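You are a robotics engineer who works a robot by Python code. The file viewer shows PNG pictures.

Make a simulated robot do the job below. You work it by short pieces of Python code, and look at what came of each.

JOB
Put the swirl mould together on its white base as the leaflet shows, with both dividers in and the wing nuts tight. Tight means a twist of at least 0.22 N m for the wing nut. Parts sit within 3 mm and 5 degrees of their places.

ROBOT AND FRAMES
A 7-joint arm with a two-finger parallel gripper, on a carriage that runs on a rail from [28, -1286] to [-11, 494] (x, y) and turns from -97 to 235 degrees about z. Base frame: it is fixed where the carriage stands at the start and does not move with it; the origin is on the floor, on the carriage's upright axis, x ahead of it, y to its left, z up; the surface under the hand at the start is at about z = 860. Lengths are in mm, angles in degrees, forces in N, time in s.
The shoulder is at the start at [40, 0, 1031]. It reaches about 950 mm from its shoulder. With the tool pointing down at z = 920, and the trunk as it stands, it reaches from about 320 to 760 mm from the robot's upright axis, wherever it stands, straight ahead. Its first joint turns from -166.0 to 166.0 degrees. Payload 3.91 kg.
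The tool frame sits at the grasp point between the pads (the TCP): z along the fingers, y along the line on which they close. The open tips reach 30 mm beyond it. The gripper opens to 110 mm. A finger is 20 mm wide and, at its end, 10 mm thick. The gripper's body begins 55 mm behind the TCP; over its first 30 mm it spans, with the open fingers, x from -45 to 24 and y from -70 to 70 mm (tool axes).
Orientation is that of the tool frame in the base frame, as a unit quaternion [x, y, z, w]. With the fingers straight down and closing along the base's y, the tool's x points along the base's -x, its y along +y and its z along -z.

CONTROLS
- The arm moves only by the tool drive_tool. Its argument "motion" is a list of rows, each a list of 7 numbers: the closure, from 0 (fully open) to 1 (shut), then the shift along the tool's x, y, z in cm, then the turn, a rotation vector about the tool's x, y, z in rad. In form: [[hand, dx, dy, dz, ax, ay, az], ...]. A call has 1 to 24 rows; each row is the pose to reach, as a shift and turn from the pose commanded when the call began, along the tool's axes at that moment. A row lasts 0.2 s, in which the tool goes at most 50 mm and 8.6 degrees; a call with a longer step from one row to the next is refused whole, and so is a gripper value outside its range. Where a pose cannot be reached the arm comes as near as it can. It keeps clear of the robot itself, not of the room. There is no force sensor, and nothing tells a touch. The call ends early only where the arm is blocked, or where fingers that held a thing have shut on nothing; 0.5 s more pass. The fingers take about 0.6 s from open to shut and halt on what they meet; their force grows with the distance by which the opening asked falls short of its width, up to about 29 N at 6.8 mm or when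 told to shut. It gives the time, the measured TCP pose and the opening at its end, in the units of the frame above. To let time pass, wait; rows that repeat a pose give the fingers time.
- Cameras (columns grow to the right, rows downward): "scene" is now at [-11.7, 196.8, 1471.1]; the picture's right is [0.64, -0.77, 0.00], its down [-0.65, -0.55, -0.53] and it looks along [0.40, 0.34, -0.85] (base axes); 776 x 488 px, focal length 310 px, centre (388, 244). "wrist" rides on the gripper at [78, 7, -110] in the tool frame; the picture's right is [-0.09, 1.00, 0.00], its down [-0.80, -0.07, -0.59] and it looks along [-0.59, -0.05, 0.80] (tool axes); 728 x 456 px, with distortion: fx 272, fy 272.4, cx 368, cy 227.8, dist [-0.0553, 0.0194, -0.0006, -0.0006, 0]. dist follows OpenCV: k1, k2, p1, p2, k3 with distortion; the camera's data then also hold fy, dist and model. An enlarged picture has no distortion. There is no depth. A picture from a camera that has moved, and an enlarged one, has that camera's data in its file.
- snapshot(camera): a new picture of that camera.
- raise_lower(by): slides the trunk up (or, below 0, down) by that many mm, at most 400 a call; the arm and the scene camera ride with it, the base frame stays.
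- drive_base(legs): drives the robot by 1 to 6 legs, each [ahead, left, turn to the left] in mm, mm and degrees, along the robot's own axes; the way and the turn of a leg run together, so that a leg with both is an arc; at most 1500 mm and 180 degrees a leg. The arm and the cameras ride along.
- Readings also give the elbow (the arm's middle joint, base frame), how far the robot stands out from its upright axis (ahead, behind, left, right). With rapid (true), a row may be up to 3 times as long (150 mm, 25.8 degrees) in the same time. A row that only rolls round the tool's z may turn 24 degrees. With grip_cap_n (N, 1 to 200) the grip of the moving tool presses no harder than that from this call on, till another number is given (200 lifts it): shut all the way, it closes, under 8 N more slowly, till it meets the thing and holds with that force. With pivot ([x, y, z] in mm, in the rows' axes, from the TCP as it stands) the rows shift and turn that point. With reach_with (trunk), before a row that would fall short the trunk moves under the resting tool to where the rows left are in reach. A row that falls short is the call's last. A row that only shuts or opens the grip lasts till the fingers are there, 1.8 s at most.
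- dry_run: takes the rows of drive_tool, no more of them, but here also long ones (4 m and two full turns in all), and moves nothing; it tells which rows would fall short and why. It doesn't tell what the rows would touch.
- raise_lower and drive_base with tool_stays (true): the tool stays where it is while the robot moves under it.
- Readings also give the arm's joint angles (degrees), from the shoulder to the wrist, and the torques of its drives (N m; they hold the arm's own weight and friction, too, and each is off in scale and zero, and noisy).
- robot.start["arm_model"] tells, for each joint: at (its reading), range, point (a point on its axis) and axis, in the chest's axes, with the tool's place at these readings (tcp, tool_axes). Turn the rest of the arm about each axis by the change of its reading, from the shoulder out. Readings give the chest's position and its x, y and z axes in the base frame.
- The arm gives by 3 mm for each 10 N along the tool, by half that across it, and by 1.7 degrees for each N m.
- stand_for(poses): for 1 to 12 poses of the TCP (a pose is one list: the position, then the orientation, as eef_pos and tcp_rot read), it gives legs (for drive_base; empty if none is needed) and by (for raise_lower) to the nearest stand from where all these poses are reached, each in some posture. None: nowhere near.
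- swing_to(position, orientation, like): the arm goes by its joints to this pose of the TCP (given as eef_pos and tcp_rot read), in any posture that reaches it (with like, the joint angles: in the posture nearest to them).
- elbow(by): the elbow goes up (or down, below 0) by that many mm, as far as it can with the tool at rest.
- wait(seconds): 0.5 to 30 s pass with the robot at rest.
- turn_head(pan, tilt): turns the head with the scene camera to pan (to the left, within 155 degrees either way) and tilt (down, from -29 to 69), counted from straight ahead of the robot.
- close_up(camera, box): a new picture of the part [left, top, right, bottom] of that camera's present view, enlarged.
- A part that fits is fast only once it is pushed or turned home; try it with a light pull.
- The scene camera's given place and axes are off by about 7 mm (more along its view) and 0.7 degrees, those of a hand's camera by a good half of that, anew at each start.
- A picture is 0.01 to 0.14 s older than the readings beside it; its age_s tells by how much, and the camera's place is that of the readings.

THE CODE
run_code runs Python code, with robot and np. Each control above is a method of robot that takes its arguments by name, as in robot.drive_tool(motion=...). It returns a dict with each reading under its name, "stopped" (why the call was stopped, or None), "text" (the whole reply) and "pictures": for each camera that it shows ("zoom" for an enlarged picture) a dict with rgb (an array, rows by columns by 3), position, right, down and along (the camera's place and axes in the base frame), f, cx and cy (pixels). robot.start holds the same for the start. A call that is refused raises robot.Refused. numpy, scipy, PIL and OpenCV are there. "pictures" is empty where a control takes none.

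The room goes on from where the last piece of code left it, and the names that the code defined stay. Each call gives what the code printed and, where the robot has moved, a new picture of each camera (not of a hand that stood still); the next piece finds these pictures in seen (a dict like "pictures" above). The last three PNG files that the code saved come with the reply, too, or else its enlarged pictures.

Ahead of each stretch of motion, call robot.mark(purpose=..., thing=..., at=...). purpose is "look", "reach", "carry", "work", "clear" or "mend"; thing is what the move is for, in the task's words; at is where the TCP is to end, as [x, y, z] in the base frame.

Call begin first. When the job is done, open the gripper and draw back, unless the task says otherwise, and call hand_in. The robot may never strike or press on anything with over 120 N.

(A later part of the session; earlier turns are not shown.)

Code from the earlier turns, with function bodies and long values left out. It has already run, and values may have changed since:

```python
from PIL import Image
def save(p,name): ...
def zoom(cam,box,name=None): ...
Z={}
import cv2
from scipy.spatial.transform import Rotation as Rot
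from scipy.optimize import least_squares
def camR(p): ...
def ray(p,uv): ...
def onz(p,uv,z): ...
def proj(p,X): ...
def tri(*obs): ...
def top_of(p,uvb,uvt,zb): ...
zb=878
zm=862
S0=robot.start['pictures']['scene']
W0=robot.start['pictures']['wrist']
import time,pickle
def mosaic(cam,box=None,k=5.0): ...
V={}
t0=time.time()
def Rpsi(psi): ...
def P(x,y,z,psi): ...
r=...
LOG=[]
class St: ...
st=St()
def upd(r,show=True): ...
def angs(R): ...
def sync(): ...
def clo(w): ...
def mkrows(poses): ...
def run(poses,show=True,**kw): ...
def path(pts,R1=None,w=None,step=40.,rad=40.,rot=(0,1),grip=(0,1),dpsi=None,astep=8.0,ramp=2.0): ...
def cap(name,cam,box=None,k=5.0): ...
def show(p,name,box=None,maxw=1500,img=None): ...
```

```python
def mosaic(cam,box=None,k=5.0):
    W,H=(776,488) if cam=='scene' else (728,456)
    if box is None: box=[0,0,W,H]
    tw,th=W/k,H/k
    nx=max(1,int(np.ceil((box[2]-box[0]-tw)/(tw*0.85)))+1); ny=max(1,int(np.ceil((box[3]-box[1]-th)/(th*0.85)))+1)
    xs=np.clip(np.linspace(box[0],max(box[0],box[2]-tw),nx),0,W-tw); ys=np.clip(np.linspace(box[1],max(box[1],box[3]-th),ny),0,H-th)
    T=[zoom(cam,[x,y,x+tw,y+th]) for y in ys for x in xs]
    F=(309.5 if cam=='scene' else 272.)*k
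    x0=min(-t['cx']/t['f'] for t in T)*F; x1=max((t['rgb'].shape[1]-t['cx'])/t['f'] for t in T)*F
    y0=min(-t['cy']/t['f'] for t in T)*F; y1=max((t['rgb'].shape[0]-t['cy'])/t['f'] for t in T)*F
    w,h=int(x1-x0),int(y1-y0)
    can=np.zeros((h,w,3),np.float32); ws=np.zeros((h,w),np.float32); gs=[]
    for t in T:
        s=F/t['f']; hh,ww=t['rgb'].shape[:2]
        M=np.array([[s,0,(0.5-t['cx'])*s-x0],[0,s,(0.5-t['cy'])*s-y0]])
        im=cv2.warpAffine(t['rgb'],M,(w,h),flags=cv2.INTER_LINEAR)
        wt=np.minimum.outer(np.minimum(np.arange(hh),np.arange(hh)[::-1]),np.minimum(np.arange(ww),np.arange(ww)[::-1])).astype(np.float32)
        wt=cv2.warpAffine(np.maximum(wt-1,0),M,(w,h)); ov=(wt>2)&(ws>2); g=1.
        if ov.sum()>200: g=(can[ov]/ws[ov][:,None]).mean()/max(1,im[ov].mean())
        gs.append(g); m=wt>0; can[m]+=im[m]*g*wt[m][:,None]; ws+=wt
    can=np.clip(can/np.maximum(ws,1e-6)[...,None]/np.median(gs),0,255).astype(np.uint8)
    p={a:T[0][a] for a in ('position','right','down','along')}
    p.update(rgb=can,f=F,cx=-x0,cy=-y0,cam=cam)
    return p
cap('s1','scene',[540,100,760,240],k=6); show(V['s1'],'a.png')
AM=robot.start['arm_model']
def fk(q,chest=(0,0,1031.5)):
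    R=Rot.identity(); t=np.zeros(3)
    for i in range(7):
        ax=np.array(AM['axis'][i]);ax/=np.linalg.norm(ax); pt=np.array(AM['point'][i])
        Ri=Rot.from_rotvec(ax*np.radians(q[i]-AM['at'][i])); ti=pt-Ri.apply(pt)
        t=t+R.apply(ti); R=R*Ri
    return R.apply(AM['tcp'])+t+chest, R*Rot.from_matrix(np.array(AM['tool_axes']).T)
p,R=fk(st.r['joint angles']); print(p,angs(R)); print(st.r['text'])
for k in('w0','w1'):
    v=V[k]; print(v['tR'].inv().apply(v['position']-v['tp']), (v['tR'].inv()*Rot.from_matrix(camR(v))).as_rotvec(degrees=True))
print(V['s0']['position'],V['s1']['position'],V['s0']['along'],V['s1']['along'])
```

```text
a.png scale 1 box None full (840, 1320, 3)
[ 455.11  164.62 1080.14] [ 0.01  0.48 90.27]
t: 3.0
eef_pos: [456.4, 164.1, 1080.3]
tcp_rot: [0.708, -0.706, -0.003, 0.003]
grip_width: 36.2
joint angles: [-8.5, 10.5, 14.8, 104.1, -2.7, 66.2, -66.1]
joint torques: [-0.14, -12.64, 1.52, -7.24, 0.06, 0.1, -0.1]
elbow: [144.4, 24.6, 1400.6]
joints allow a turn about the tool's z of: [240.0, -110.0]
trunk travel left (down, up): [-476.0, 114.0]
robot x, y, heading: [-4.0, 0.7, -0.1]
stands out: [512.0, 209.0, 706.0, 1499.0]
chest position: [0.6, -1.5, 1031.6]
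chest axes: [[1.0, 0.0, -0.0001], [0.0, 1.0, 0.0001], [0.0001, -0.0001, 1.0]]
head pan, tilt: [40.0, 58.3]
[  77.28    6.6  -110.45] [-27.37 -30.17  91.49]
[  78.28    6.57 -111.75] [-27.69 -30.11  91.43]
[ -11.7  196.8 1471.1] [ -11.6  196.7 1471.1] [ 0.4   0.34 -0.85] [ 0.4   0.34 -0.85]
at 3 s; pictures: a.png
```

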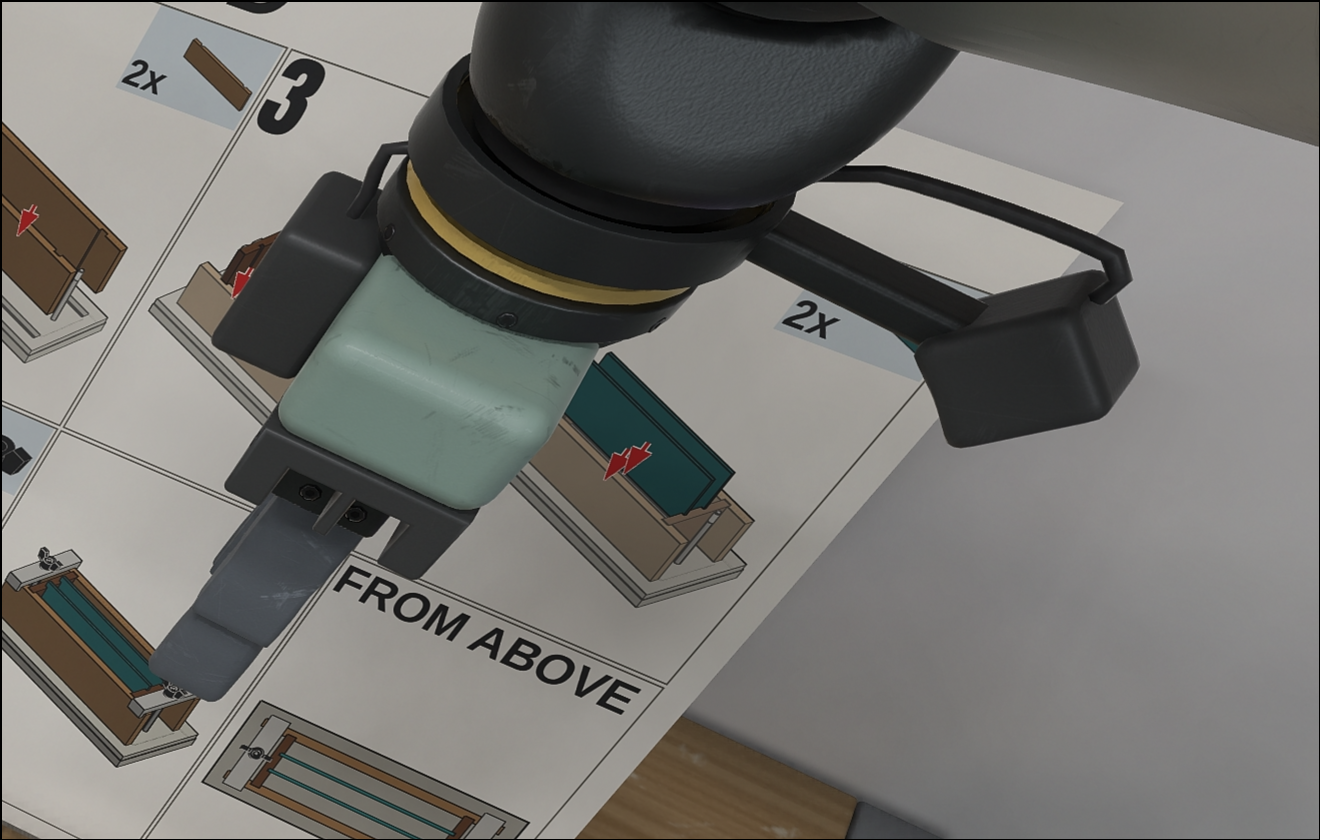

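```python
robot.mark(purpose='reach',thing='first long side',at=[552,745,938])
p0=st.p.copy();c0=np.array(st.r['chest position'])
r=robot.drive_base(legs=[[-10.1,460,0]]); 
st.cp=st.cp+np.array(r['chest position'])-c0
upd(r); print(r['text'])
robot.mark(purpose='look',thing='parts rack and white base',at=[float(x) for x in st.p])
r=robot.turn_head(pan=-18,tilt=50); upd(r)
```

```text
t 6.1 stopped None p [ 443.1  628.3 1082. ] ang [ 0.08  0.41 90.57] w 36.2 | cmd [ 443.3  626.7 1081.2] [-0.  0. 90.]
   q [-8.5, 10.4, 14.8, 104.1, -2.7, 66.3, -65.9] tau [-0.21, -12.09, 1.02, -7.28, -0.02, 0.01, -0.11]
t: 6.1
eef_pos: [443.1, 628.3, 1082.0]
tcp_rot: [0.711, -0.704, -0.003, 0.002]
grip_width: 36.2
joint angles: [-8.5, 10.4, 14.8, 104.1, -2.7, 66.3, -65.9]
joint torques: [-0.21, -12.09, 1.02, -7.28, -0.02, 0.01, -0.11]
elbow: [130.6, 487.2, 1400.6]
trunk travel left (down, up): [-476.0, 114.0]
robot x, y, heading: [-12.1, 458.3, 0.6]
stands out: [512.0, 209.0, 280.0, 1958.0]
chest position: [-11.1, 460.2, 1032.8]
chest axes: [[1.0, 0.008, 0.0001], [-0.008, 1.0, 0.0], [-0.0001, -0.0001, 1.0]]
head pan, tilt: [40.0, 58.3]
t 7.7 stopped None p [ 443.2  628.8 1081.9] ang [ 0.08  0.41 90.57] w 36.2 | cmd [ 443.3  626.7 1081.2] [-0.  0. 90.]
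   q [-8.5, 10.4, 14.8, 104.1, -2.7, 66.3, -65.9] tau [-0.08, -12.09, 1.16, -7.04, -0.02, 0.05, -0.13]
at 8 s; pictures: scene, wrist
```

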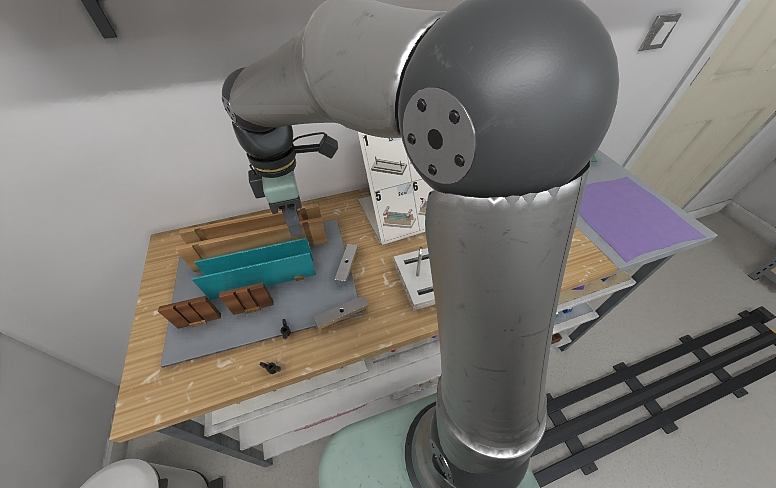

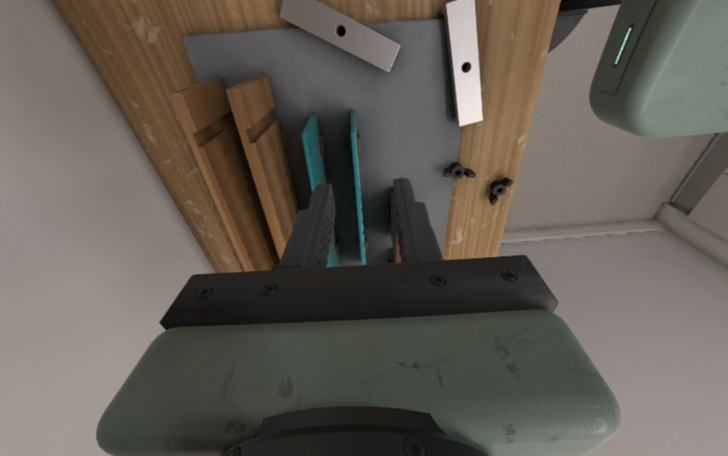

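```python
cap('w2','wrist',[130,0,580,280]); show(V['w2'],'a.png',maxw=1800)
cap('s2','scene',[110,130,450,420],k=5); show(V['s2'],'b.png',maxw=1800)
for k in('w0','w1','w2'):
    v=V[k]; print(v['tR'].inv().apply(v['position']-v['tp']), (v['tR'].inv()*Rot.from_matrix(camR(v))).as_rotvec(degrees=True))
print(V['s2']['position'])
```

```text
a.png scale 0.764 box None full (1455, 2356, 3)
b.png scale 1 box None full (1450, 1700, 3)
[  77.28    6.6  -110.45] [-27.37 -30.17  91.49]
[  78.28    6.57 -111.75] [-27.69 -30.11  91.43]
[  78.3     5.94 -108.37] [-27.56 -30.12  91.47]
[  -0.7  585.1 1482.5]
at 8 s; pictures: a.png, b.png
```

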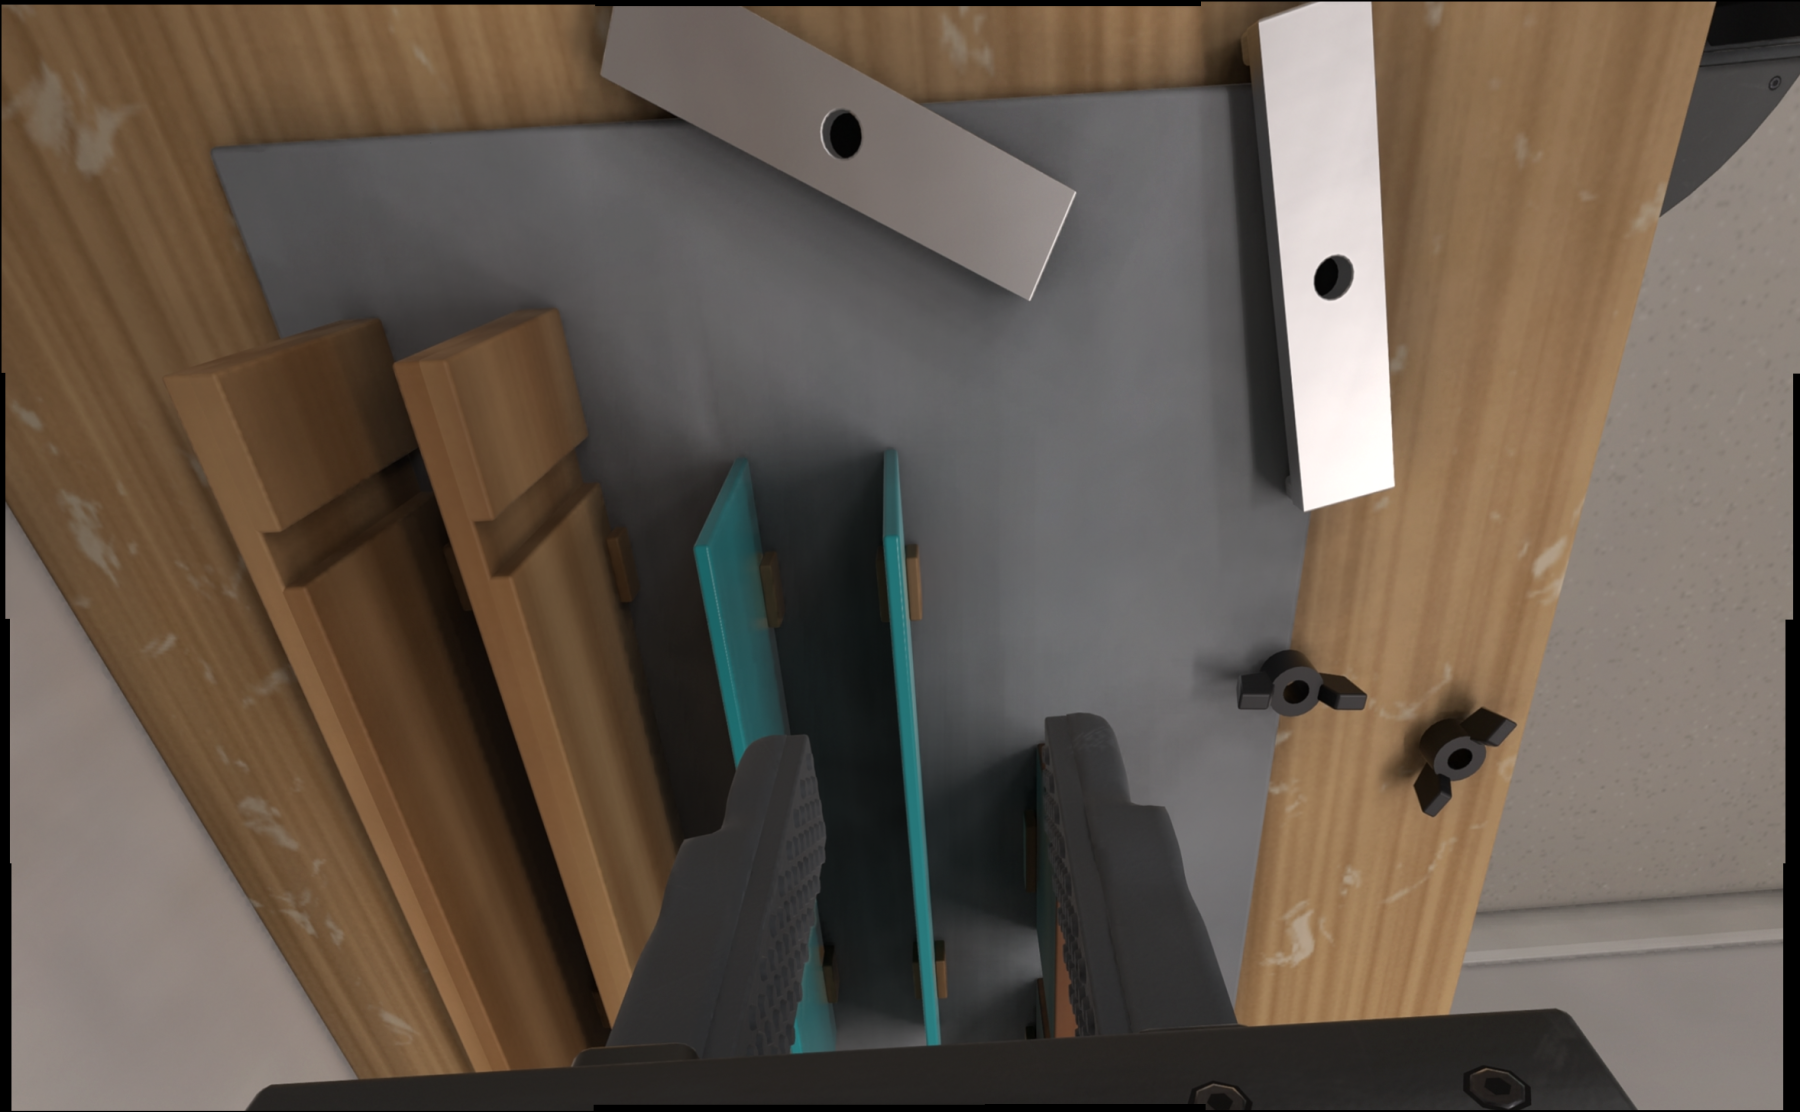

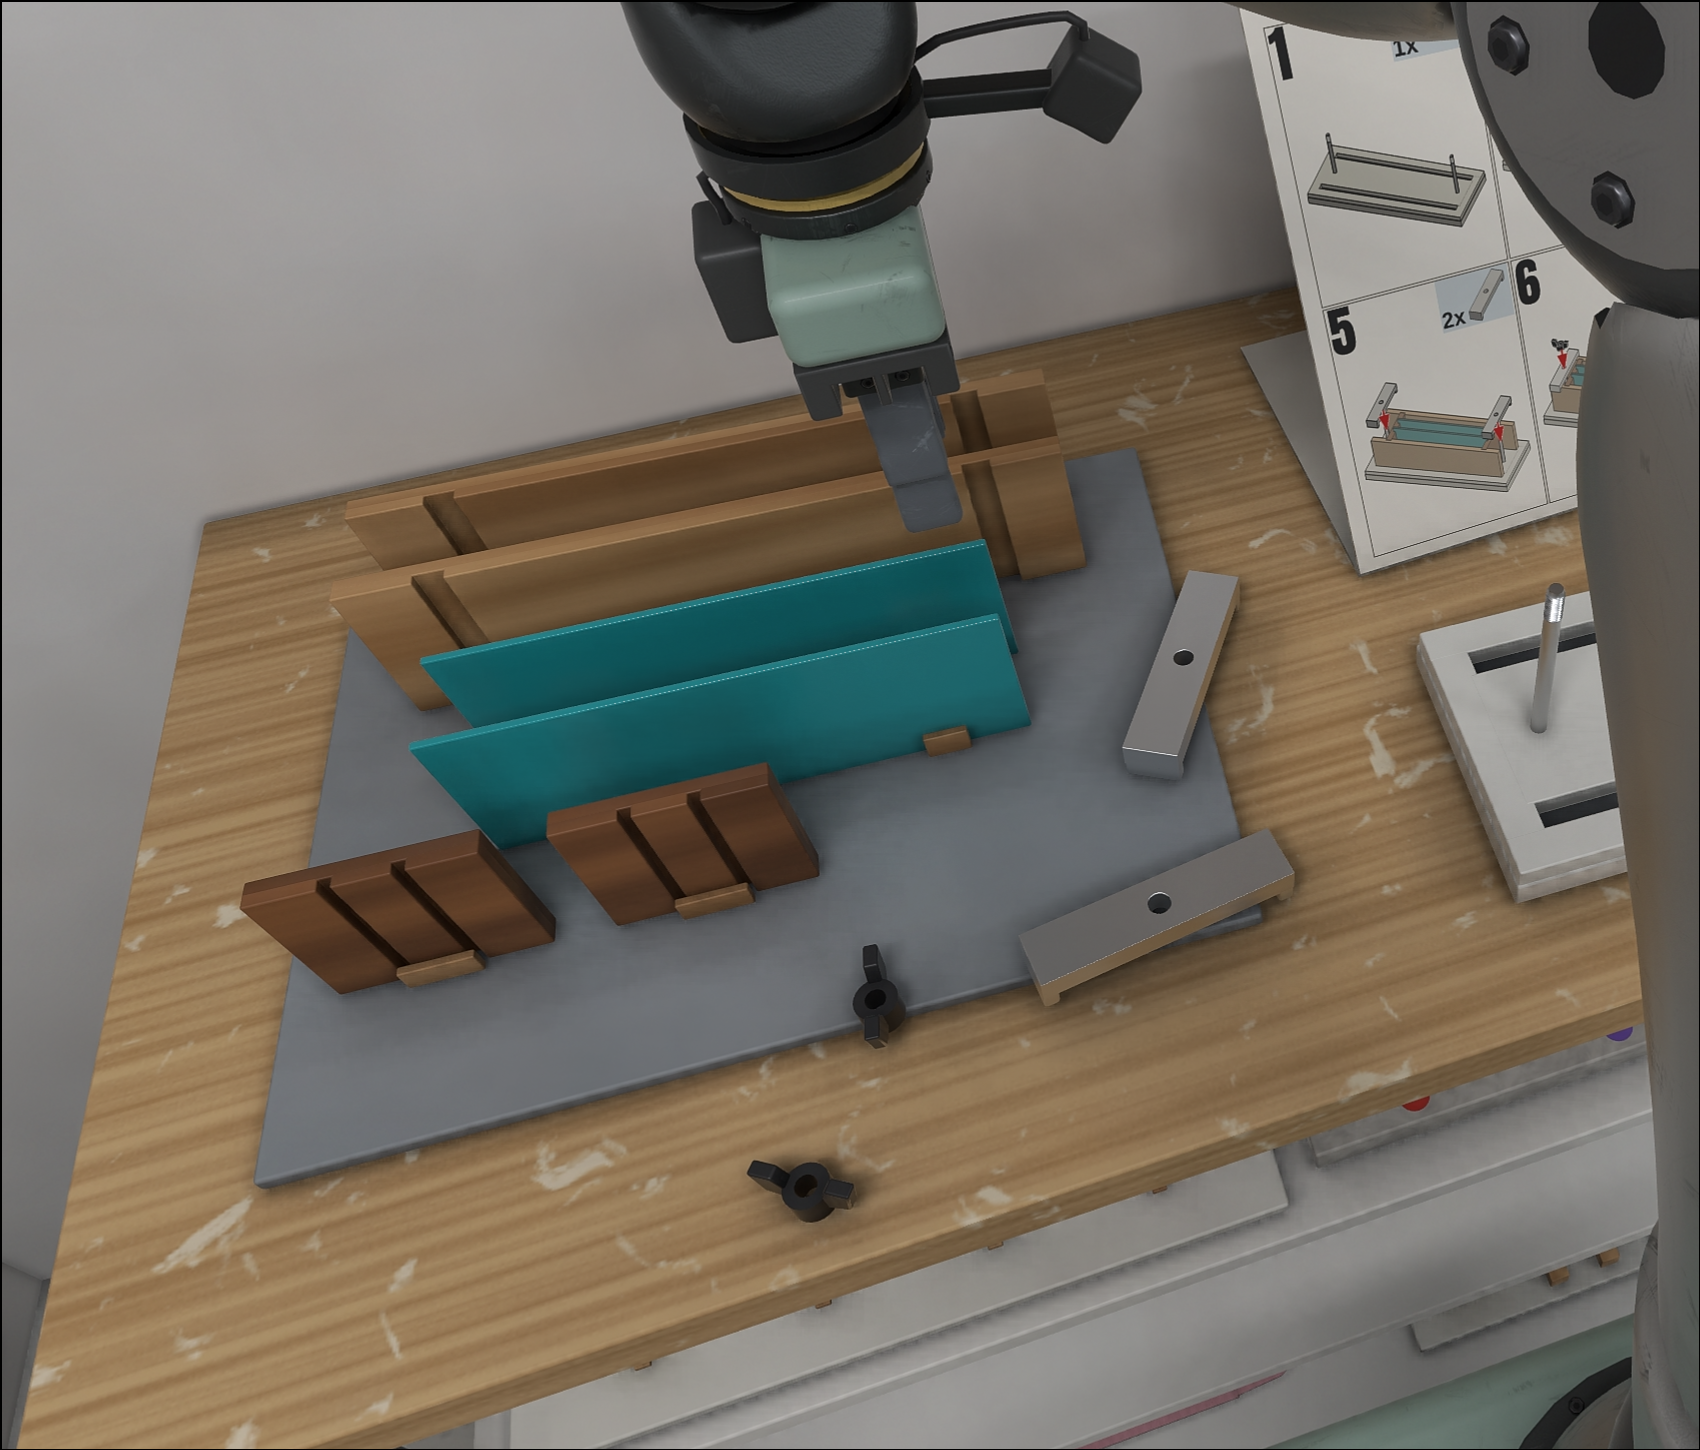

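```python
OB={}
OB['s0']=dict(b2h=(754,586),b1h=(535,690),nA=(358,590),nB=(222,637),mFR=(942,455),mNL=(82,411),mNR=(590,765),sL=(906,695),sR=(1592,1107),
 NL=(729,895),FR=(1621,1148),NR=(1476,1405),lf=(954,660),s1R=(811,360),s1L=(380,134),s2R=(871,318),s2L=(442,97),d1R=(629,419),d1L=(310,233),d2R=(689,374),d2L=(371,197),
 e1L=(169,251),e1R=(272,313),e2L=(303,333),e2R=(414,401),gNRn=(1452,1338),gNRf=(1467,1312),gFRn=(1548,1174),gFRf=(1560,1153),gFLf=(915,756))
OB['s2']=dict(b2h=(1183,657),b1h=(1159,903),nA=(875,998),nB=(806,1186),mFR=(1136,449),mNL=(256,1183),mNR=(1262,912),sL=(1556,589),NL=(1518,875),lf=(1361,573),
 s1R=(1060,447),s1L=(331,600),s2R=(1044,379),s2L=(345,517),d1R=(998,616),d1L=(411,746),d2R=(984,542),d2L=(421,661),e1L=(241,906),e1R=(478,852),e2L=(547,836),e2R=(770,784),gFLf=(1467,652))
OB['w2']={k:np.array(v)/0.764 for k,v in dict(b2h=(841,134),b1h=(1334,277),nA=(1296,691),nB=(1460,759),mFR=(212,151),s1R=(444,360),s2R=(214,373),d1R=(891,538),d2R=(702,547)).items()}
OB['w1']={k:np.array(v)/0.5443 for k,v in dict(sR=(1081,205),FR=(786,66),NR=(1203,30),gFRf=(839,128),gFRn=(879,125),gNRf=(1096,106),gNRn=(1137,102)).items()}
def conv(pa,pb,uv): o,d=ray(pa,uv); return proj(pb,o+d*300)[0]
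OB['w0']={k:conv(Z['w0'],V['w0'],v) for k,v in dict(sR=(113,46),FR=(45,201),gFLf=(640,114),lf=(596,251),gFRf=(74,164),gFRn=(73,139)).items()}
names=sorted({n for o in OB.values() for n in o}); vs=list(OB)
X0=np.array([tri(*[(V[v],OB[v][n]) for v in vs if n in OB[v]])[0] for n in names])
def corr(p,d):
    R=camR(p); q=dict(p); R2=R@Rot.from_rotvec(np.radians(d[3:])).as_matrix()
    q['position']=p['position']+R@d[:3]; q['right'],q['down'],q['along']=R2.T; return q
def res(x,ret=False):
    mw,ms=x[:6],x[6:12]; dv=x[12:12+6*len(vs)].reshape(-1,6); X=x[12+6*len(vs):].reshape(-1,3); r=[]
    for i,v in enumerate(vs):
        q=corr(V[v],(mw if v[0]=='w' else ms)+dv[i]); ns=list(OB[v])
        e=proj(q,X[[names.index(n) for n in ns]])-np.array([OB[v][n] for n in ns]); r.append(e.ravel()/2)
        if ret: print(v,'rms',np.sqrt((e**2).mean()),dv[i])
    r+=[mw/[2.5,2.5,4,.3,.3,.3],ms/[4,4,7,.5,.5,.5],(dv/[.7,.7,.7,.1,.1,.1]).ravel()]
    return np.concatenate(r)
sol=least_squares(res,np.r_[np.zeros(12+6*len(vs)),X0.ravel()],loss='soft_l1'); res(sol.x,True)
print(sol.x[:6],sol.x[6:12]); PT=dict(zip(names,sol.x[12+6*len(vs):].reshape(-1,3)))
for n in names: print(n,PT[n])
```

```text
s0 rms 0.6098753282887953 [ 0.1   0.14 -0.12  0.    0.02  0.03]
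s2 rms 0.7819899383720521 [-0.14 -0.07  0.17  0.01 -0.01 -0.02]
w2 rms 0.25314815092958715 [ 0.02  0.11 -0.05  0.01  0.02 -0.02]
w1 rms 0.4401307152470358 [ 0.01 -0.18  0.1  -0.01  0.01  0.01]
w0 rms 0.8237495914769896 [ 0.11  0.01 -0.17 -0.01 -0.   -0.01]
[  2.48  -0.77 -10.91  -0.06   0.32  -0.21] [-1.6   3.05  6.84  0.28  0.39  0.26]
FR [434.87  71.94 885.13]
NL [300.08 430.94 883.1 ]
NR [297.89  73.3  886.81]
b1h [334.26 580.98 882.54]
b2h [459.26 541.89 882.26]
d1L [458.76 855.39 949.21]
d1R [452.48 618.67 951.64]
d2L [505.2  855.67 947.76]
d2R [497.09 617.54 951.72]
e1L [407.41 915.87 939.7 ]
e1R [405.78 831.28 939.39]
e2L [404.46 805.37 940.17]
e2R [401.28 719.58 942.23]
gFLf [418.48 411.74 884.64]
gFRf [417.08  90.57 884.47]
gFRn [403.75  90.74 887.04]
gNRf [329.15  91.12 886.75]
gNRn [315.54  91.1  887.41]
lf [499.06 440.74 863.87]
mFR [623.83 533.73 863.73]
mNL [333.39 939.26 864.13]
mNR [326.16 538.91 865.04]
nA [328.34 700.39 879.85]
nB [263.8  735.11 872.17]
s1L [551.48 895.09 948.97]
s1R [541.47 574.09 955.88]
s2L [602.4  894.47 949.16]
s2R [592.26 573.36 952.84]
sL [367.03 395.78 985.67]
sR [366.47 107.47 985.26]
at 8 s; pictures: none, as the robot has not moved
```

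```python
CT=np.array([78.,6.5,-110.2]); CR=Rot.from_rotvec([-27.55,-30.13,91.46],degrees=True)
def toolcam(v,d=np.zeros(6)):
    q=dict(v); q['position']=CT.copy(); q['right'],q['down'],q['along']=CR.as_matrix().T; return corr(q,d)
def crop(v,c,hw,hh=None,s=2,img=None,gamma=1.0):
    hh=hh or hw; im=v['rgb'] if img is None else img
    x0,y0=int(c[0]-hw),int(c[1]-hh)
    M=np.array([[s,0,-x0*s],[0,s,-y0*s]],float)
    o=cv2.warpAffine(im,M,(int(2*hw*s),int(2*hh*s)),flags=cv2.INTER_CUBIC)
    if gamma!=1: o=(255*(o/255.)**gamma).astype(np.uint8)
    return o,(x0,y0)
ims=[]
for k,w in(('w0',110.1),('w1',36.2)):
    row=[]
    for sg in(-1,1):
        im=V[k]['rgb'].copy()
        for d,col in((np.zeros(6),(255,0,0)),(sol.x[:6],(0,255,0))):
            q=toolcam(V[k],d); pts=proj(q,[(10,sg*w/2,-20),(10,sg*w/2,30),(-10,sg*w/2,30),(-10,sg*w/2,-20)])
            cv2.polylines(im,[np.round(pts).astype(np.int32)],False,col,1)
        c=proj(toolcam(V[k]),[(10,sg*(w/2+3),15)])[0]
        o,org=crop(V[k],c,200,170,2,im,0.6); row.append(o); print(k,sg,org)
    ims.append(np.hstack(row))
Image.fromarray(np.vstack(ims)).save('a.png')
```

```text
w0 -1 (391, 868)
w0 1 (1505, 781)
w1 -1 (990, 841)
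w1 1 (1395, 809)
at 8 s; pictures: a.png
```

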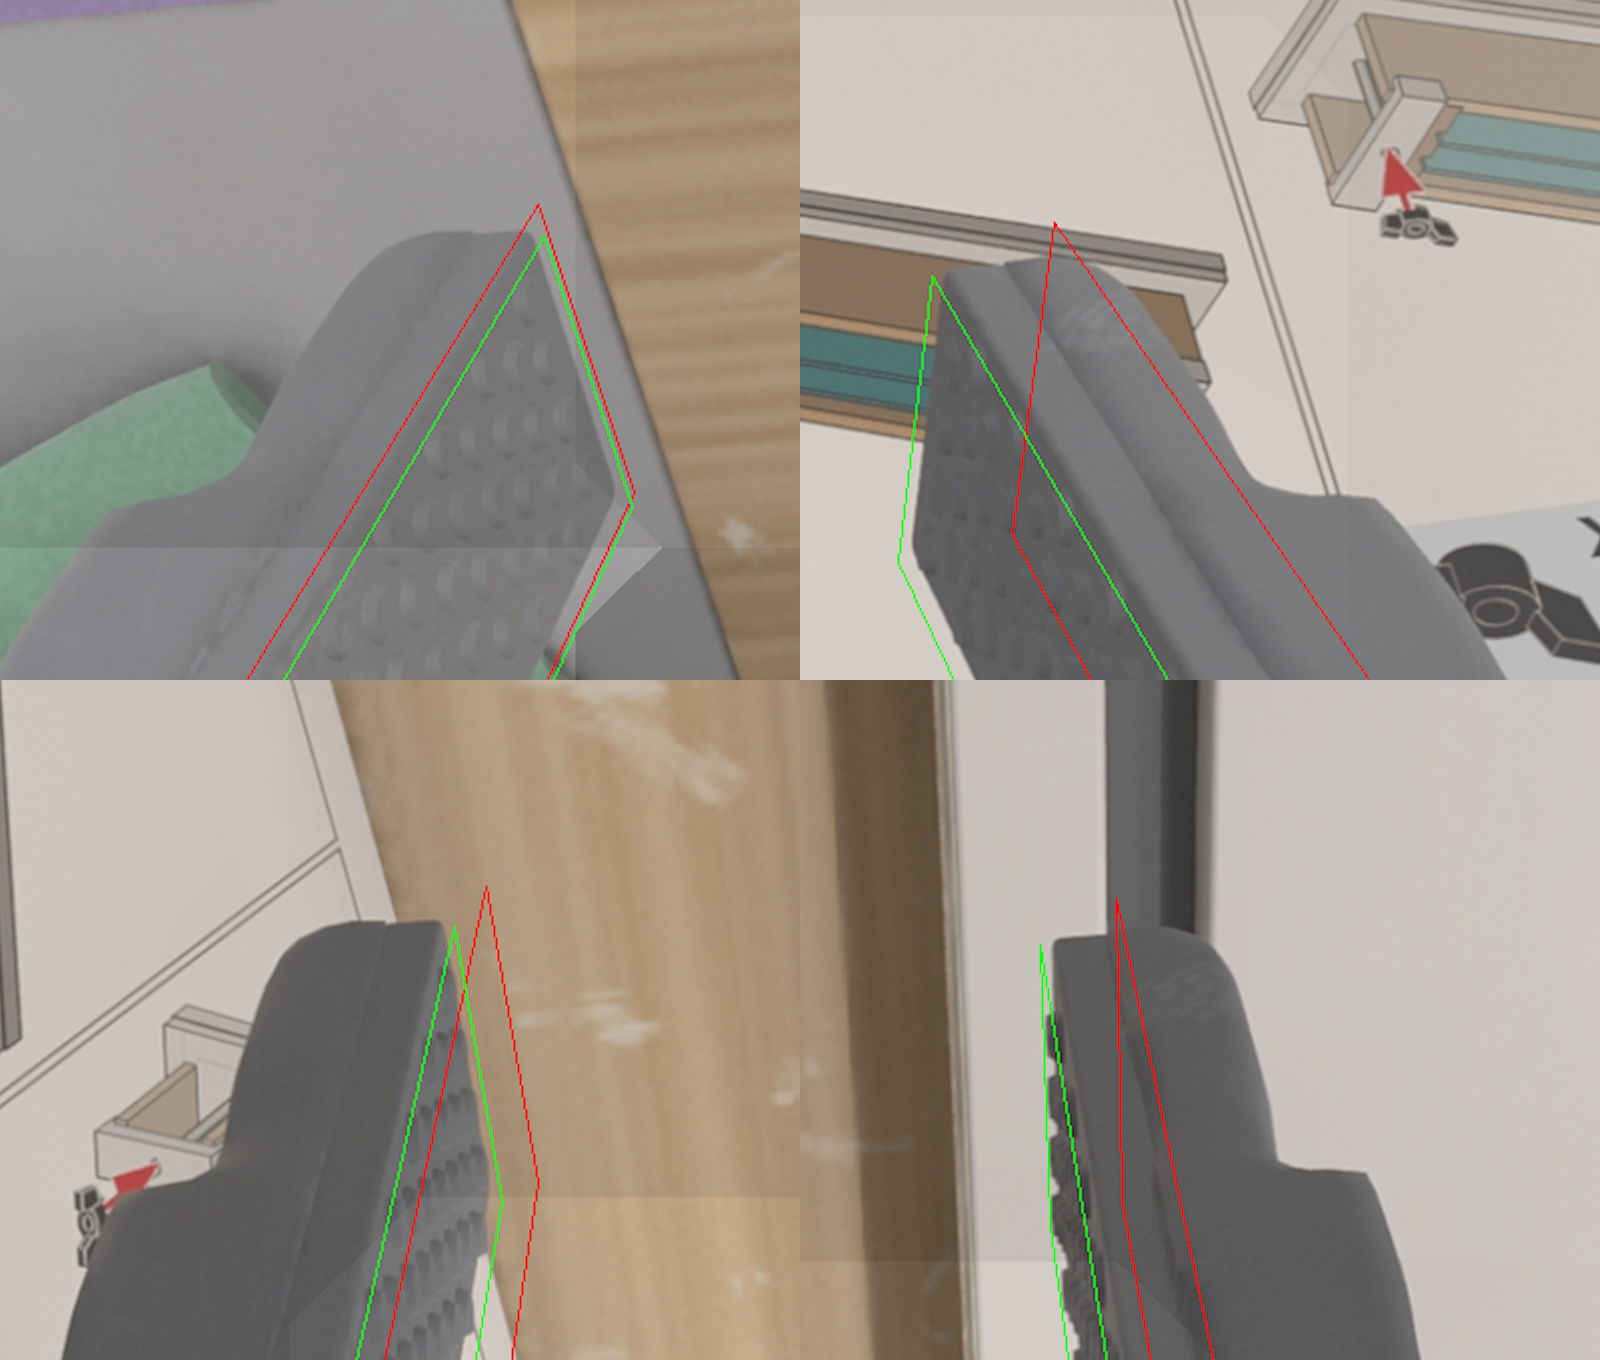

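```python
from scipy.ndimage import map_coordinates,gaussian_filter1d
E3=np.eye(3)
def box_edges(lo,hi,skip=()):
    out=[];lo=np.array(lo,float);hi=np.array(hi,float)
    for ax in range(3):
        a,b=[i for i in range(3) if i!=ax]
        for sa in(-1,1):
            for sb in(-1,1):
                A=lo.copy();A[a]=hi[a] if sa>0 else lo[a];A[b]=hi[b] if sb>0 else lo[b];B=A.copy();B[ax]=hi[ax]
                out.append((A,B,sa*E3[a],sb*E3[b],0.))
    return out
def rect_edges(x0,x1,y0,y1,z,sg):
    return [(np.array([x0,y0,z]),np.array([x0,y1,z]),-sg*E3[0],E3[2],0.),(np.array([x1,y0,z]),np.array([x1,y1,z]),sg*E3[0],E3[2],0.),
            (np.array([x0,y0,z]),np.array([x1,y0,z]),-sg*E3[1],E3[2],0.),(np.array([x0,y1,z]),np.array([x1,y1,z]),sg*E3[1],E3[2],0.)]
def circ_edges(c,r,sg,n=16):
    out=[]
    for a in np.arange(n)*2*np.pi/n:
        u=np.array([np.cos(a),np.sin(a),0]);t=np.array([-u[1],u[0],0])*0.2
        out.append((c+r*u-t,c+r*u+t,sg*u,E3[2],-1.))
    return out
def geom(kind,d):
    if kind=='base':
        L,W,gx,gw,gl,sy,sr,sh,tr=d
        e=rect_edges(-W/2,W/2,-L/2,L/2,0,1)
        bx=[((-W/2,-L/2,-20),(W/2,L/2,0))]
        for s in(-1,1):
            e+=rect_edges(s*gx-gw/2,s*gx+gw/2,-gl/2,gl/2,0,-1)
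            A,B=np.array([0,s*sy,15.]),np.array([0,s*sy,80.])
            e+=[(A,B,E3[0]*0,E3[0]*0,sr),(B,A,E3[0]*0,E3[0]*0,sr)]+circ_edges(np.array([0,s*sy,sh]),tr,1,12)
            bx.append(((-sr,s*sy-sr,0),(sr,s*sy+sr,sh-1)))
        return e,bx
    if kind in('side','end'):
        L,H,T,ny,nw,nd=d
        e=box_edges((-T/2,-L/2,-H),(T/2,L/2,0))
        for s in(-1,1):
            for s2 in(-1,1):
                y=s*ny+s2*nw/2
                e.append((np.array([-T/2,y,-H]),np.array([-T/2,y,0]),-E3[0],-s2*E3[1],0.))
                e.append((np.array([-T/2,y,0]),np.array([-T/2+nd,y,0]),E3[2],-s2*E3[1],0.))
            e.append((np.array([-T/2+nd,s*ny-nw/2,0]),np.array([-T/2+nd,s*ny+nw/2,0]),E3[2],-E3[0],0.))
        return e,[((-T/2+nd,-L/2,-H),(T/2,L/2,0)),((-T/2,-L/2,-H),(T/2,-ny-nw/2,0)),((-T/2,ny+nw/2,-H),(T/2,L/2,0)),((-T/2,-ny+nw/2,-H),(T/2,ny-nw/2,0))]
    if kind=='div':
        L,H,T=d; return box_edges((-T/2,-L/2,-H),(T/2,L/2,0)),[((-T/2,-L/2,-H),(T/2,L/2,0))]
    if kind=='bar':
        L,W,T,hr,lw,lh=d
        e=rect_edges(-W/2,W/2,-L/2,L/2,0,1)+circ_edges(np.zeros(3),hr,-1); bx=[((-W/2,-L/2,-T),(W/2,L/2,0))]
        for s in(-1,1):
            e.append((np.array([s*W/2,-L/2+lw,-T]),np.array([s*W/2,L/2-lw,-T]),s*E3[0],-E3[2],0.))
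            e.append((np.array([-W/2,s*L/2,-T-lh]),np.array([W/2,s*L/2,-T-lh]),s*E3[1],-E3[2],0.))
            for s2 in(-1,1):
                e.append((np.array([s*W/2,s2*L/2,0]),np.array([s*W/2,s2*L/2,-T-lh]),s*E3[0],s2*E3[1],0.))
                e.append((np.array([s*W/2,s2*(L/2-lw),-T]),np.array([s*W/2,s2*(L/2-lw),-T-lh]),s*E3[0],-s2*E3[1],0.))
                e.append((np.array([s*W/2,s2*(L/2-lw),-T-lh]),np.array([s*W/2,s2*L/2,-T-lh]),s*E3[0],-E3[2],0.))
        return e,bx
    if kind=='nut':
        R,r,H=d; A,B=np.array([0,0,-1.]),np.array([0,0,-H+1])
        return circ_edges(np.zeros(3),R,1,24)+circ_edges(np.zeros(3),r,-1)+[(A,B,E3[0]*0,E3[0]*0,R),(B,A,E3[0]*0,E3[0]*0,R)],[]
PR={'mw':sol.x[:6].copy(),'ms':sol.x[6:12].copy(),
 'D.base':np.array([358,137,44,13.5,321,144.2,4,100,3.2]),'D.side':np.array([320,84,12,122,13.5,5.]),'D.end':np.array([85,75,12,13,5,4.]),'D.div':np.array([238,82,3.]),
 'D.bar':np.array([119,26,12,4.7,7,8.]),'D.nut':np.array([9,4,14.]),
 'base':np.array([366.7,251.6,885.5,0,0,-0.25]),'side1':np.array([552,734.3,952,0,0,-1.6]),'side2':np.array([603,733.5,951,0,0,-1.6]),
 'end1':np.array([412.5,873.4,940,0,0,-1.6]),'end2':np.array([408.9,762.3,941,0,0,-1.6]),'div1':np.array([455.6,737,950.4,0,0,-1.6]),'div2':np.array([501,736.5,950,0,0,-1.6]),
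 'bar1':np.array([334.3,581,882.5,0,0,8.6]),'bar2':np.array([459.3,541.9,882.3,0,0,56.5]),'nutA':np.array([328.3,700.4,877,0,0,0.]),'nutB':np.array([263.8,735,877,0,0,0.])}
KIND={'base':'base','side1':'side','side2':'side','end1':'end','end2':'end','div1':'div','div2':'div','bar1':'bar','bar2':'bar','nutA':'nut','nutB':'nut'}
HELD=set()   # objects whose pose is given in the tool frame (turned so that z is up)
R0=Rot.from_quat([0,1,0,0])
def tool_of(p):
    R=Rot.from_matrix(camR(p))*CR.inv(); return np.array(p['position'])-R.apply(CT),R
def view(vn,P=None):
    P=P or PR; v=V[vn]; return corr(v,P['mw' if v['cam']=='wrist' else 'ms']+P.get('v.'+vn,np.zeros(6)))
def opose(on,vn=None,P=None):
    P=P or PR; x=P[on]; R=Rot.from_euler('zyx',x[[5,4,3]],degrees=True); t=x[:3]
    if on in HELD:
        tp,tR=V[vn]['tool']; G=tR*R0.inv(); return tp+G.apply(t),(G*R).as_matrix()
    return t,R.as_matrix()
_gc={}
def garr(kind,d):
    key=(kind,tuple(d))
    if key not in _gc:
        if len(_gc)>500:_gc.clear()
        e,bx=geom(kind,d); _gc[key]=([np.array([x[i] for x in e],float) for i in range(5)],bx)
    return _gc[key]
BEV=0.7
def wedges(on,vn,C,P=None):
    P=P or PR; (A,B,n1,n2,r),bx=garr(KIND[on],P['D.'+KIND[on]]); t,R=opose(on,vn,P)
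    A=A@R.T+t;B=B@R.T+t;n1=n1@R.T;n2=n2@R.T
    m=np.cross(A-C,B-C);m/=np.linalg.norm(m,axis=1)[:,None]
    f1=((C-A)*n1).sum(1)>0;f2=((C-A)*n2).sum(1)>0; a=(n1*m).sum(1);b=(n2*m).sum(1)
    off=np.where(f1^f2,-np.sign(a+b)*BEV*(abs(a)+abs(b)-1),-BEV*0.29*(a+b)); off=np.where(r>0,r,np.where(r<0,0,off))
    return A+m*off[:,None],B+m*off[:,None],(f1|f2|(r>0)),r
def occluded(X,C,vn,skipstud=False):
    oc=np.zeros(len(X),bool)
    for on in V[vn]['objs']:
        t,R=opose(on,vn); _,bx=garr(KIND[on],PR['D.'+KIND[on]]); o=(C-t)@R; D=(X-t)@R-o
        for j,(lo,hi) in enumerate(bx):
            if skipstud and KIND[on]=='base' and j>0: continue
            with np.errstate(all='ignore'):
                t1=(np.array(lo)+0.45-o)/D;t2=(np.array(hi)-0.45-o)/D
            tn=np.minimum(t1,t2).max(1);tf=np.maximum(t1,t2).min(1); oc|=(tn<tf)&(tn<0.999)&(tf>0)
    return oc
def getmask(vn):
    v=V[vn]
    if 'mask' in v: return v['mask']
    m=(v['rgb'].max(2)>0).astype(np.uint8); m=cv2.morphologyEx(m,cv2.MORPH_CLOSE,np.ones((5,5),np.uint8))
    if v['cam']=='wrist':
        q=toolcam(v,PR['mw']); w=v['rd']['grip_width']/2
        for s in(-1,1):
            for pts in ([(x,s*(w+y),z) for x in(-10,10) for y in(0.5,10.5) for z in(-55,30)],[(x,s*(w+y),z) for x in(-11,11) for y,z in((2,10),(15,10),(19,-55),(2,-55))]):
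                cv2.fillConvexPoly(m,cv2.convexHull(proj(q,pts).astype(np.int32)),0)
        cv2.fillConvexPoly(m,cv2.convexHull(proj(q,[(x,y,z) for x in(-30,19) for y in(-60,60) for z in(-55,-90)]).astype(np.int32)),0)
    for poly in v.get('polys',[]): cv2.fillPoly(m,[np.array(poly,np.int32)],0)
    v['mask']=cv2.erode(m,np.ones((13,13),np.uint8),borderValue=0); return v['mask']
def samples(vn,on,sp=22):
    q=view(vn);C=q['position'];A,B,vis,r=wedges(on,vn,C);mask=getmask(vn);Rc=camR(q);I=[];X=[];cy=[]
    for i in np.where(vis)[0]:
        L=np.linalg.norm(B[i]-A[i]); dist=np.linalg.norm((A[i]+B[i])/2-C)
        if r[i]<0: u=np.array([.5])
        else:
            a,b=A[i]-C,B[i]-C; px=q['f']*np.arccos(np.clip(a@b/np.linalg.norm(a)/np.linalg.norm(b),-1,1))
            if px<12: continue
            n=int(np.clip(px/sp,2,8)+min(px/80,22)); u=(np.arange(n)+0.75)/(n+0.5)
        X+=list(A[i]+u[:,None]*(B[i]-A[i]));I+=[i]*len(u);cy+=[r[i]>0]*len(u)
    X=np.array(X);I=np.array(I);cy=np.array(cy)
    ok=~np.where(cy,occluded(X,C,vn,True),occluded(X,C,vn))&((X-C)@Rc[:,2]>20)
    uv=proj(q,X);T=(B-A)[I];T/=np.linalg.norm(T,axis=1)[:,None];tg=proj(q,X+T*0.1)-uv;tg/=np.linalg.norm(tg,axis=1)[:,None]
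    h,w=mask.shape;ok&=(uv[:,0]>2)&(uv[:,0]<w-2)&(uv[:,1]>2)&(uv[:,1]<h-2)
    ok[ok]&=mask[uv[ok,1].astype(int),uv[ok,0].astype(int)]>0
    return I[ok],uv[ok],tg[ok],r[I[ok]]
def measure(vn,on,rad,thr=0.012):
    v=V[vn];I,uv,tg,r=samples(vn,on)
    if len(I)==0: return None
    nm=np.c_[-tg[:,1],tg[:,0]];s=np.arange(-rad-3,rad+3.01,0.5);tt=np.linspace(-1,1,7)
    hl=np.where(r<0,1.5,4.)
    pts=uv[:,None,None]+nm[:,None,None]*s[None,:,None,None]+(tg*hl[:,None])[:,None,None]*tt[None,None,:,None]
    g=0
    for c in range(3):
        pr=map_coordinates(v['rgb'][...,c],[pts[...,1],pts[...,0]],order=1,output=np.float32,mode='nearest').mean(2)
        g=g+gaussian_filter1d(np.sqrt(pr+10)/5,2.0,axis=1,order=1)**2
    g=np.sqrt(g)*2; pk=np.zeros_like(g,bool);pk[:,1:-1]=(g[:,1:-1]>=g[:,:-2])&(g[:,1:-1]>g[:,2:]);pk[:,abs(s)>rad]=False
    sc=g*pk*np.exp(-0.5*(s/(rad*0.8))**2);j=np.clip(sc.argmax(1),1,len(s)-2);k=np.arange(len(j));gm=g[k,j]*pk[k,j]
    den=g[k,j-1]-2*g[k,j]+g[k,j+1];dl=np.clip(0.5*(g[k,j-1]-g[k,j+1])/np.where(abs(den)>1e-9,den,1),-1,1)
    m=uv+nm*(s[j]+0.5*dl)[:,None];ok=gm>thr
    if ok.sum()==0: return None
    return dict(v=vn,o=on,I=I[ok],uv=m[ok],w=np.clip(gm[ok]/0.06,0.2,1),d=np.c_[(m[ok,0]-v['cx'])/v['f'],(m[ok,1]-v['cy'])/v['f'],np.ones(ok.sum())])
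def eres(M,P):
    q=view(M['v'],P);C=q['position'];A,B,_,_=wedges(M['o'],M['v'],C,P)
    n=np.cross(A-C,B-C)[M['I']]@camR(q); return (n*M['d']).sum(1)/np.linalg.norm(n[:,:2],axis=1)*q['f']
def fit(views,free,rads=(12,8,5,4),objs=None,prior0=None,verbose=True):
    """free: name -> sigma array (0 = fixed); prior is centred on prior0[name] or on the present value"""
    for k in free:
        if k not in PR: PR[k]=np.zeros(6)
    P0={k:np.array((prior0 or {}).get(k,np.zeros(6) if k.startswith('v.') else PR[k]),float) for k in free}
    idx=[(k,i) for k in free for i in range(len(PR[k])) if free[k][i]>0]; sg=np.array([free[k][i] for k,i in idx],float)
    for rad in rads:
        Ms=[measure(vn,on,rad) for vn in views for on in V[vn]['objs'] if objs is None or on in objs]; Ms=[m for m in Ms if m]
        for it in range(4):
            H=np.diag(1/sg**2);g=np.array([PR[k][i]-P0[k][i] for k,i in idx])/sg**2
            for M in Ms:
                r=eres(M,PR);M['r']=r
                if it==0 or it==2:
                    dep=(M['o'],'D.'+KIND[M['o']],'v.'+M['v'],'mw' if V[M['v']]['cam']=='wrist' else 'ms');J=np.zeros((len(r),len(idx)))
                    for c,(k,i) in enumerate(idx):
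                        if k in dep:
                            P=dict(PR);P[k]=PR[k].astype(float).copy();P[k][i]+=1e-3;J[:,c]=(eres(M,P)-r)/1e-3
                    M['J']=J
                J=M['J'];w=M['w']/(1+(r/max(1.0,rad/4))**2)/2.0**2
                H+=J.T@(J*w[:,None]);g+=J.T@(w*r)
            dx=-np.linalg.solve(H,g)
            for (k,i),d in zip(idx,dx): PR[k]=PR[k].astype(float);PR[k][i]+=d
    sd=np.sqrt(np.diag(np.linalg.inv(H)))
    if verbose:
        for k in free: print(k,PR[k],'+-',np.array([s for (kk,i),s in zip(idx,sd) if kk==k]))
        print({vn:(sum(len(M['r']) for M in Ms if M['v']==vn),round(float(np.median(abs(np.concatenate([M['r'] for M in Ms if M['v']==vn]+[np.zeros(1)])))),2)) for vn in views})
    st.Ms=Ms; return Ms
def overlay(vn,gamma=0.8,objs=None,meas=True):
    im=(255*(V[vn]['rgb']/255.)**gamma).astype(np.uint8)
    for on in objs or V[vn]['objs']:
        I,uv,tg,r=samples(vn,on)
        for a,t,rr in zip(uv,tg,r):
            l=2 if rr<0 else 6
            cv2.line(im,tuple(np.round((a-t*l)*16).astype(int)),tuple(np.round((a+t*l)*16).astype(int)),(255,0,0),1,cv2.LINE_AA,4)
    if meas:
      for M in getattr(st,'Ms',[]):
        if M['v']==vn:
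            for a in M['uv']: cv2.circle(im,tuple(np.round(a*16).astype(int)),20,(0,255,0),-1,cv2.LINE_AA,4)
    return im
ALL=list(KIND)
V['s0']['objs']=ALL;V['s2']['objs']=ALL;V['w2']['objs']=[o for o in ALL if o!='base'];V['w0']['objs']=['base'];V['w1']['objs']=['base']
V['s2']['polys']=[[(1575,0),(1575,500),(1640,950),(1700,1400),(1700,0)],[(785,330),(960,330),(970,535),(900,540),(860,420),(805,425)]]
VS=['s0','s2','w0','w1','w2']
free={'mw':[3,3,8,.4,.4,.4],'ms':[4,4,8,.6,.6,.6]}
for o in ALL: free[o]=[5,5,5,0,0,0 if 'nut' in o else 2]
for k in PR:
    if k.startswith('D.'): free[k]=[2]*len(PR[k])
for v in VS: free['v.'+v]=[.15,.15,.15,.02,.02,.02]
t0=time.time();fit(VS,free,prior0={'mw':np.zeros(6),'ms':np.zeros(6)},rads=(8,6,4,3));print(time.time()-t0)
show(V['w2'],'a.png',img=overlay('w2'),box=[150,0,2050,1400],maxw=1900)
show(V['s2'],'b.png',img=overlay('s2'),box=[200,330,1700,1250],maxw=1900)
show(V['s0'],'c.png',img=overlay('s0'),box=[100,50,1700,1450],maxw=1900)
```

```text
mw [  1.4   -0.92 -10.7   -0.05   0.52  -0.18] +- [0.34 0.86 1.07 0.05 0.06 0.05]
ms [-3.01  4.15  6.71  0.34  0.51  0.29] +- [0.81 0.91 1.18 0.05 0.06 0.05]
base [366.83 251.39 885.32   0.     0.    -0.18] +- [0.2  0.2  1.34 0.06]
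side1 [552.85 734.44 950.36   0.     0.    -1.19] +- [0.49 0.47 1.34 0.1 ]
side2 [602.72 733.41 950.58   0.     0.    -1.23] +- [0.61 0.51 1.38 0.1 ]
end1 [411.17 873.14 940.4    0.     0.    -1.24] +- [0.56 0.52 1.31 0.27]
end2 [408.63 762.91 940.69   0.     0.    -1.22] +- [0.43 0.41 1.3  0.21]
div1 [455.3  736.22 950.49   0.     0.    -1.21] +- [0.38 0.44 1.3  0.1 ]
div2 [501.45 735.49 949.31   0.     0.    -1.17] +- [0.47 0.48 1.33 0.12]
bar1 [334.03 581.11 882.     0.     0.     8.98] +- [0.29 0.29 1.3  0.2 ]
bar2 [459.28 541.88 881.66   0.     0.    59.43] +- [0.28 0.28 1.33 0.31]
nutA [328.24 700.58 879.86   0.     0.     0.  ] +- [0.38 0.34 1.3 ]
nutB [261.65 734.13 876.62   0.     0.     0.  ] +- [0.44 0.37 1.31]
D.base [359.14 138.69  44.26  12.76 320.83 143.94   3.82  99.47   3.06] +- [0.35 0.21 0.08 0.1  0.34 0.13 0.08 0.35 0.06]
D.side [320.1   83.55  12.27 120.32  12.73   4.9 ] +- [0.46 0.56 0.12 0.2  0.15 0.18]
D.end [84.92 74.65 12.11 13.32  4.64  4.  ] +- [0.3  0.4  0.21 0.13 0.26 2.  ]
D.div [236.79  80.53   4.32] +- [0.44 0.5  0.13]
D.bar [117.38  26.67  11.62   4.79   7.     8.13] +- [0.35 0.2  0.4  0.07 2.   0.66]
D.nut [ 8.92  4.17 14.  ] +- [0.08 0.09 2.  ]
v.s0 [ 0.03  0.04 -0.01 -0.01  0.01  0.  ] +- [0.14 0.14 0.15 0.02 0.02 0.02]
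v.s2 [-0.03 -0.03  0.01  0.01 -0.01 -0.  ] +- [0.14 0.14 0.15 0.02 0.02 0.02]
v.w0 [ 0.    0.   -0.05  0.    0.01 -0.  ] +- [0.15 0.15 0.15 0.02 0.02 0.02]
v.w1 [ 0.   -0.04  0.07  0.   -0.01  0.  ] +- [0.15 0.15 0.15 0.02 0.02 0.02]
v.w2 [ 0.    0.03 -0.03 -0.    0.    0.  ] +- [0.15 0.15 0.15 0.02 0.02 0.02]
{'s0': (704, 0.36), 's2': (590, 0.27), 'w0': (93, 0.44), 'w1': (135, 0.4), 'w2': (388, 0.52)}
5.27307391166687
a.png scale 1 box [150, 0, 2050, 1400] full (1455, 2356, 3)
b.png scale 1 box [200, 330, 1700, 1250] full (1450, 1700, 3)
c.png scale 1 box [100, 50, 1700, 1450] full (1475, 1950, 3)
at 8 s; pictures: a.png, b.png, c.png
```

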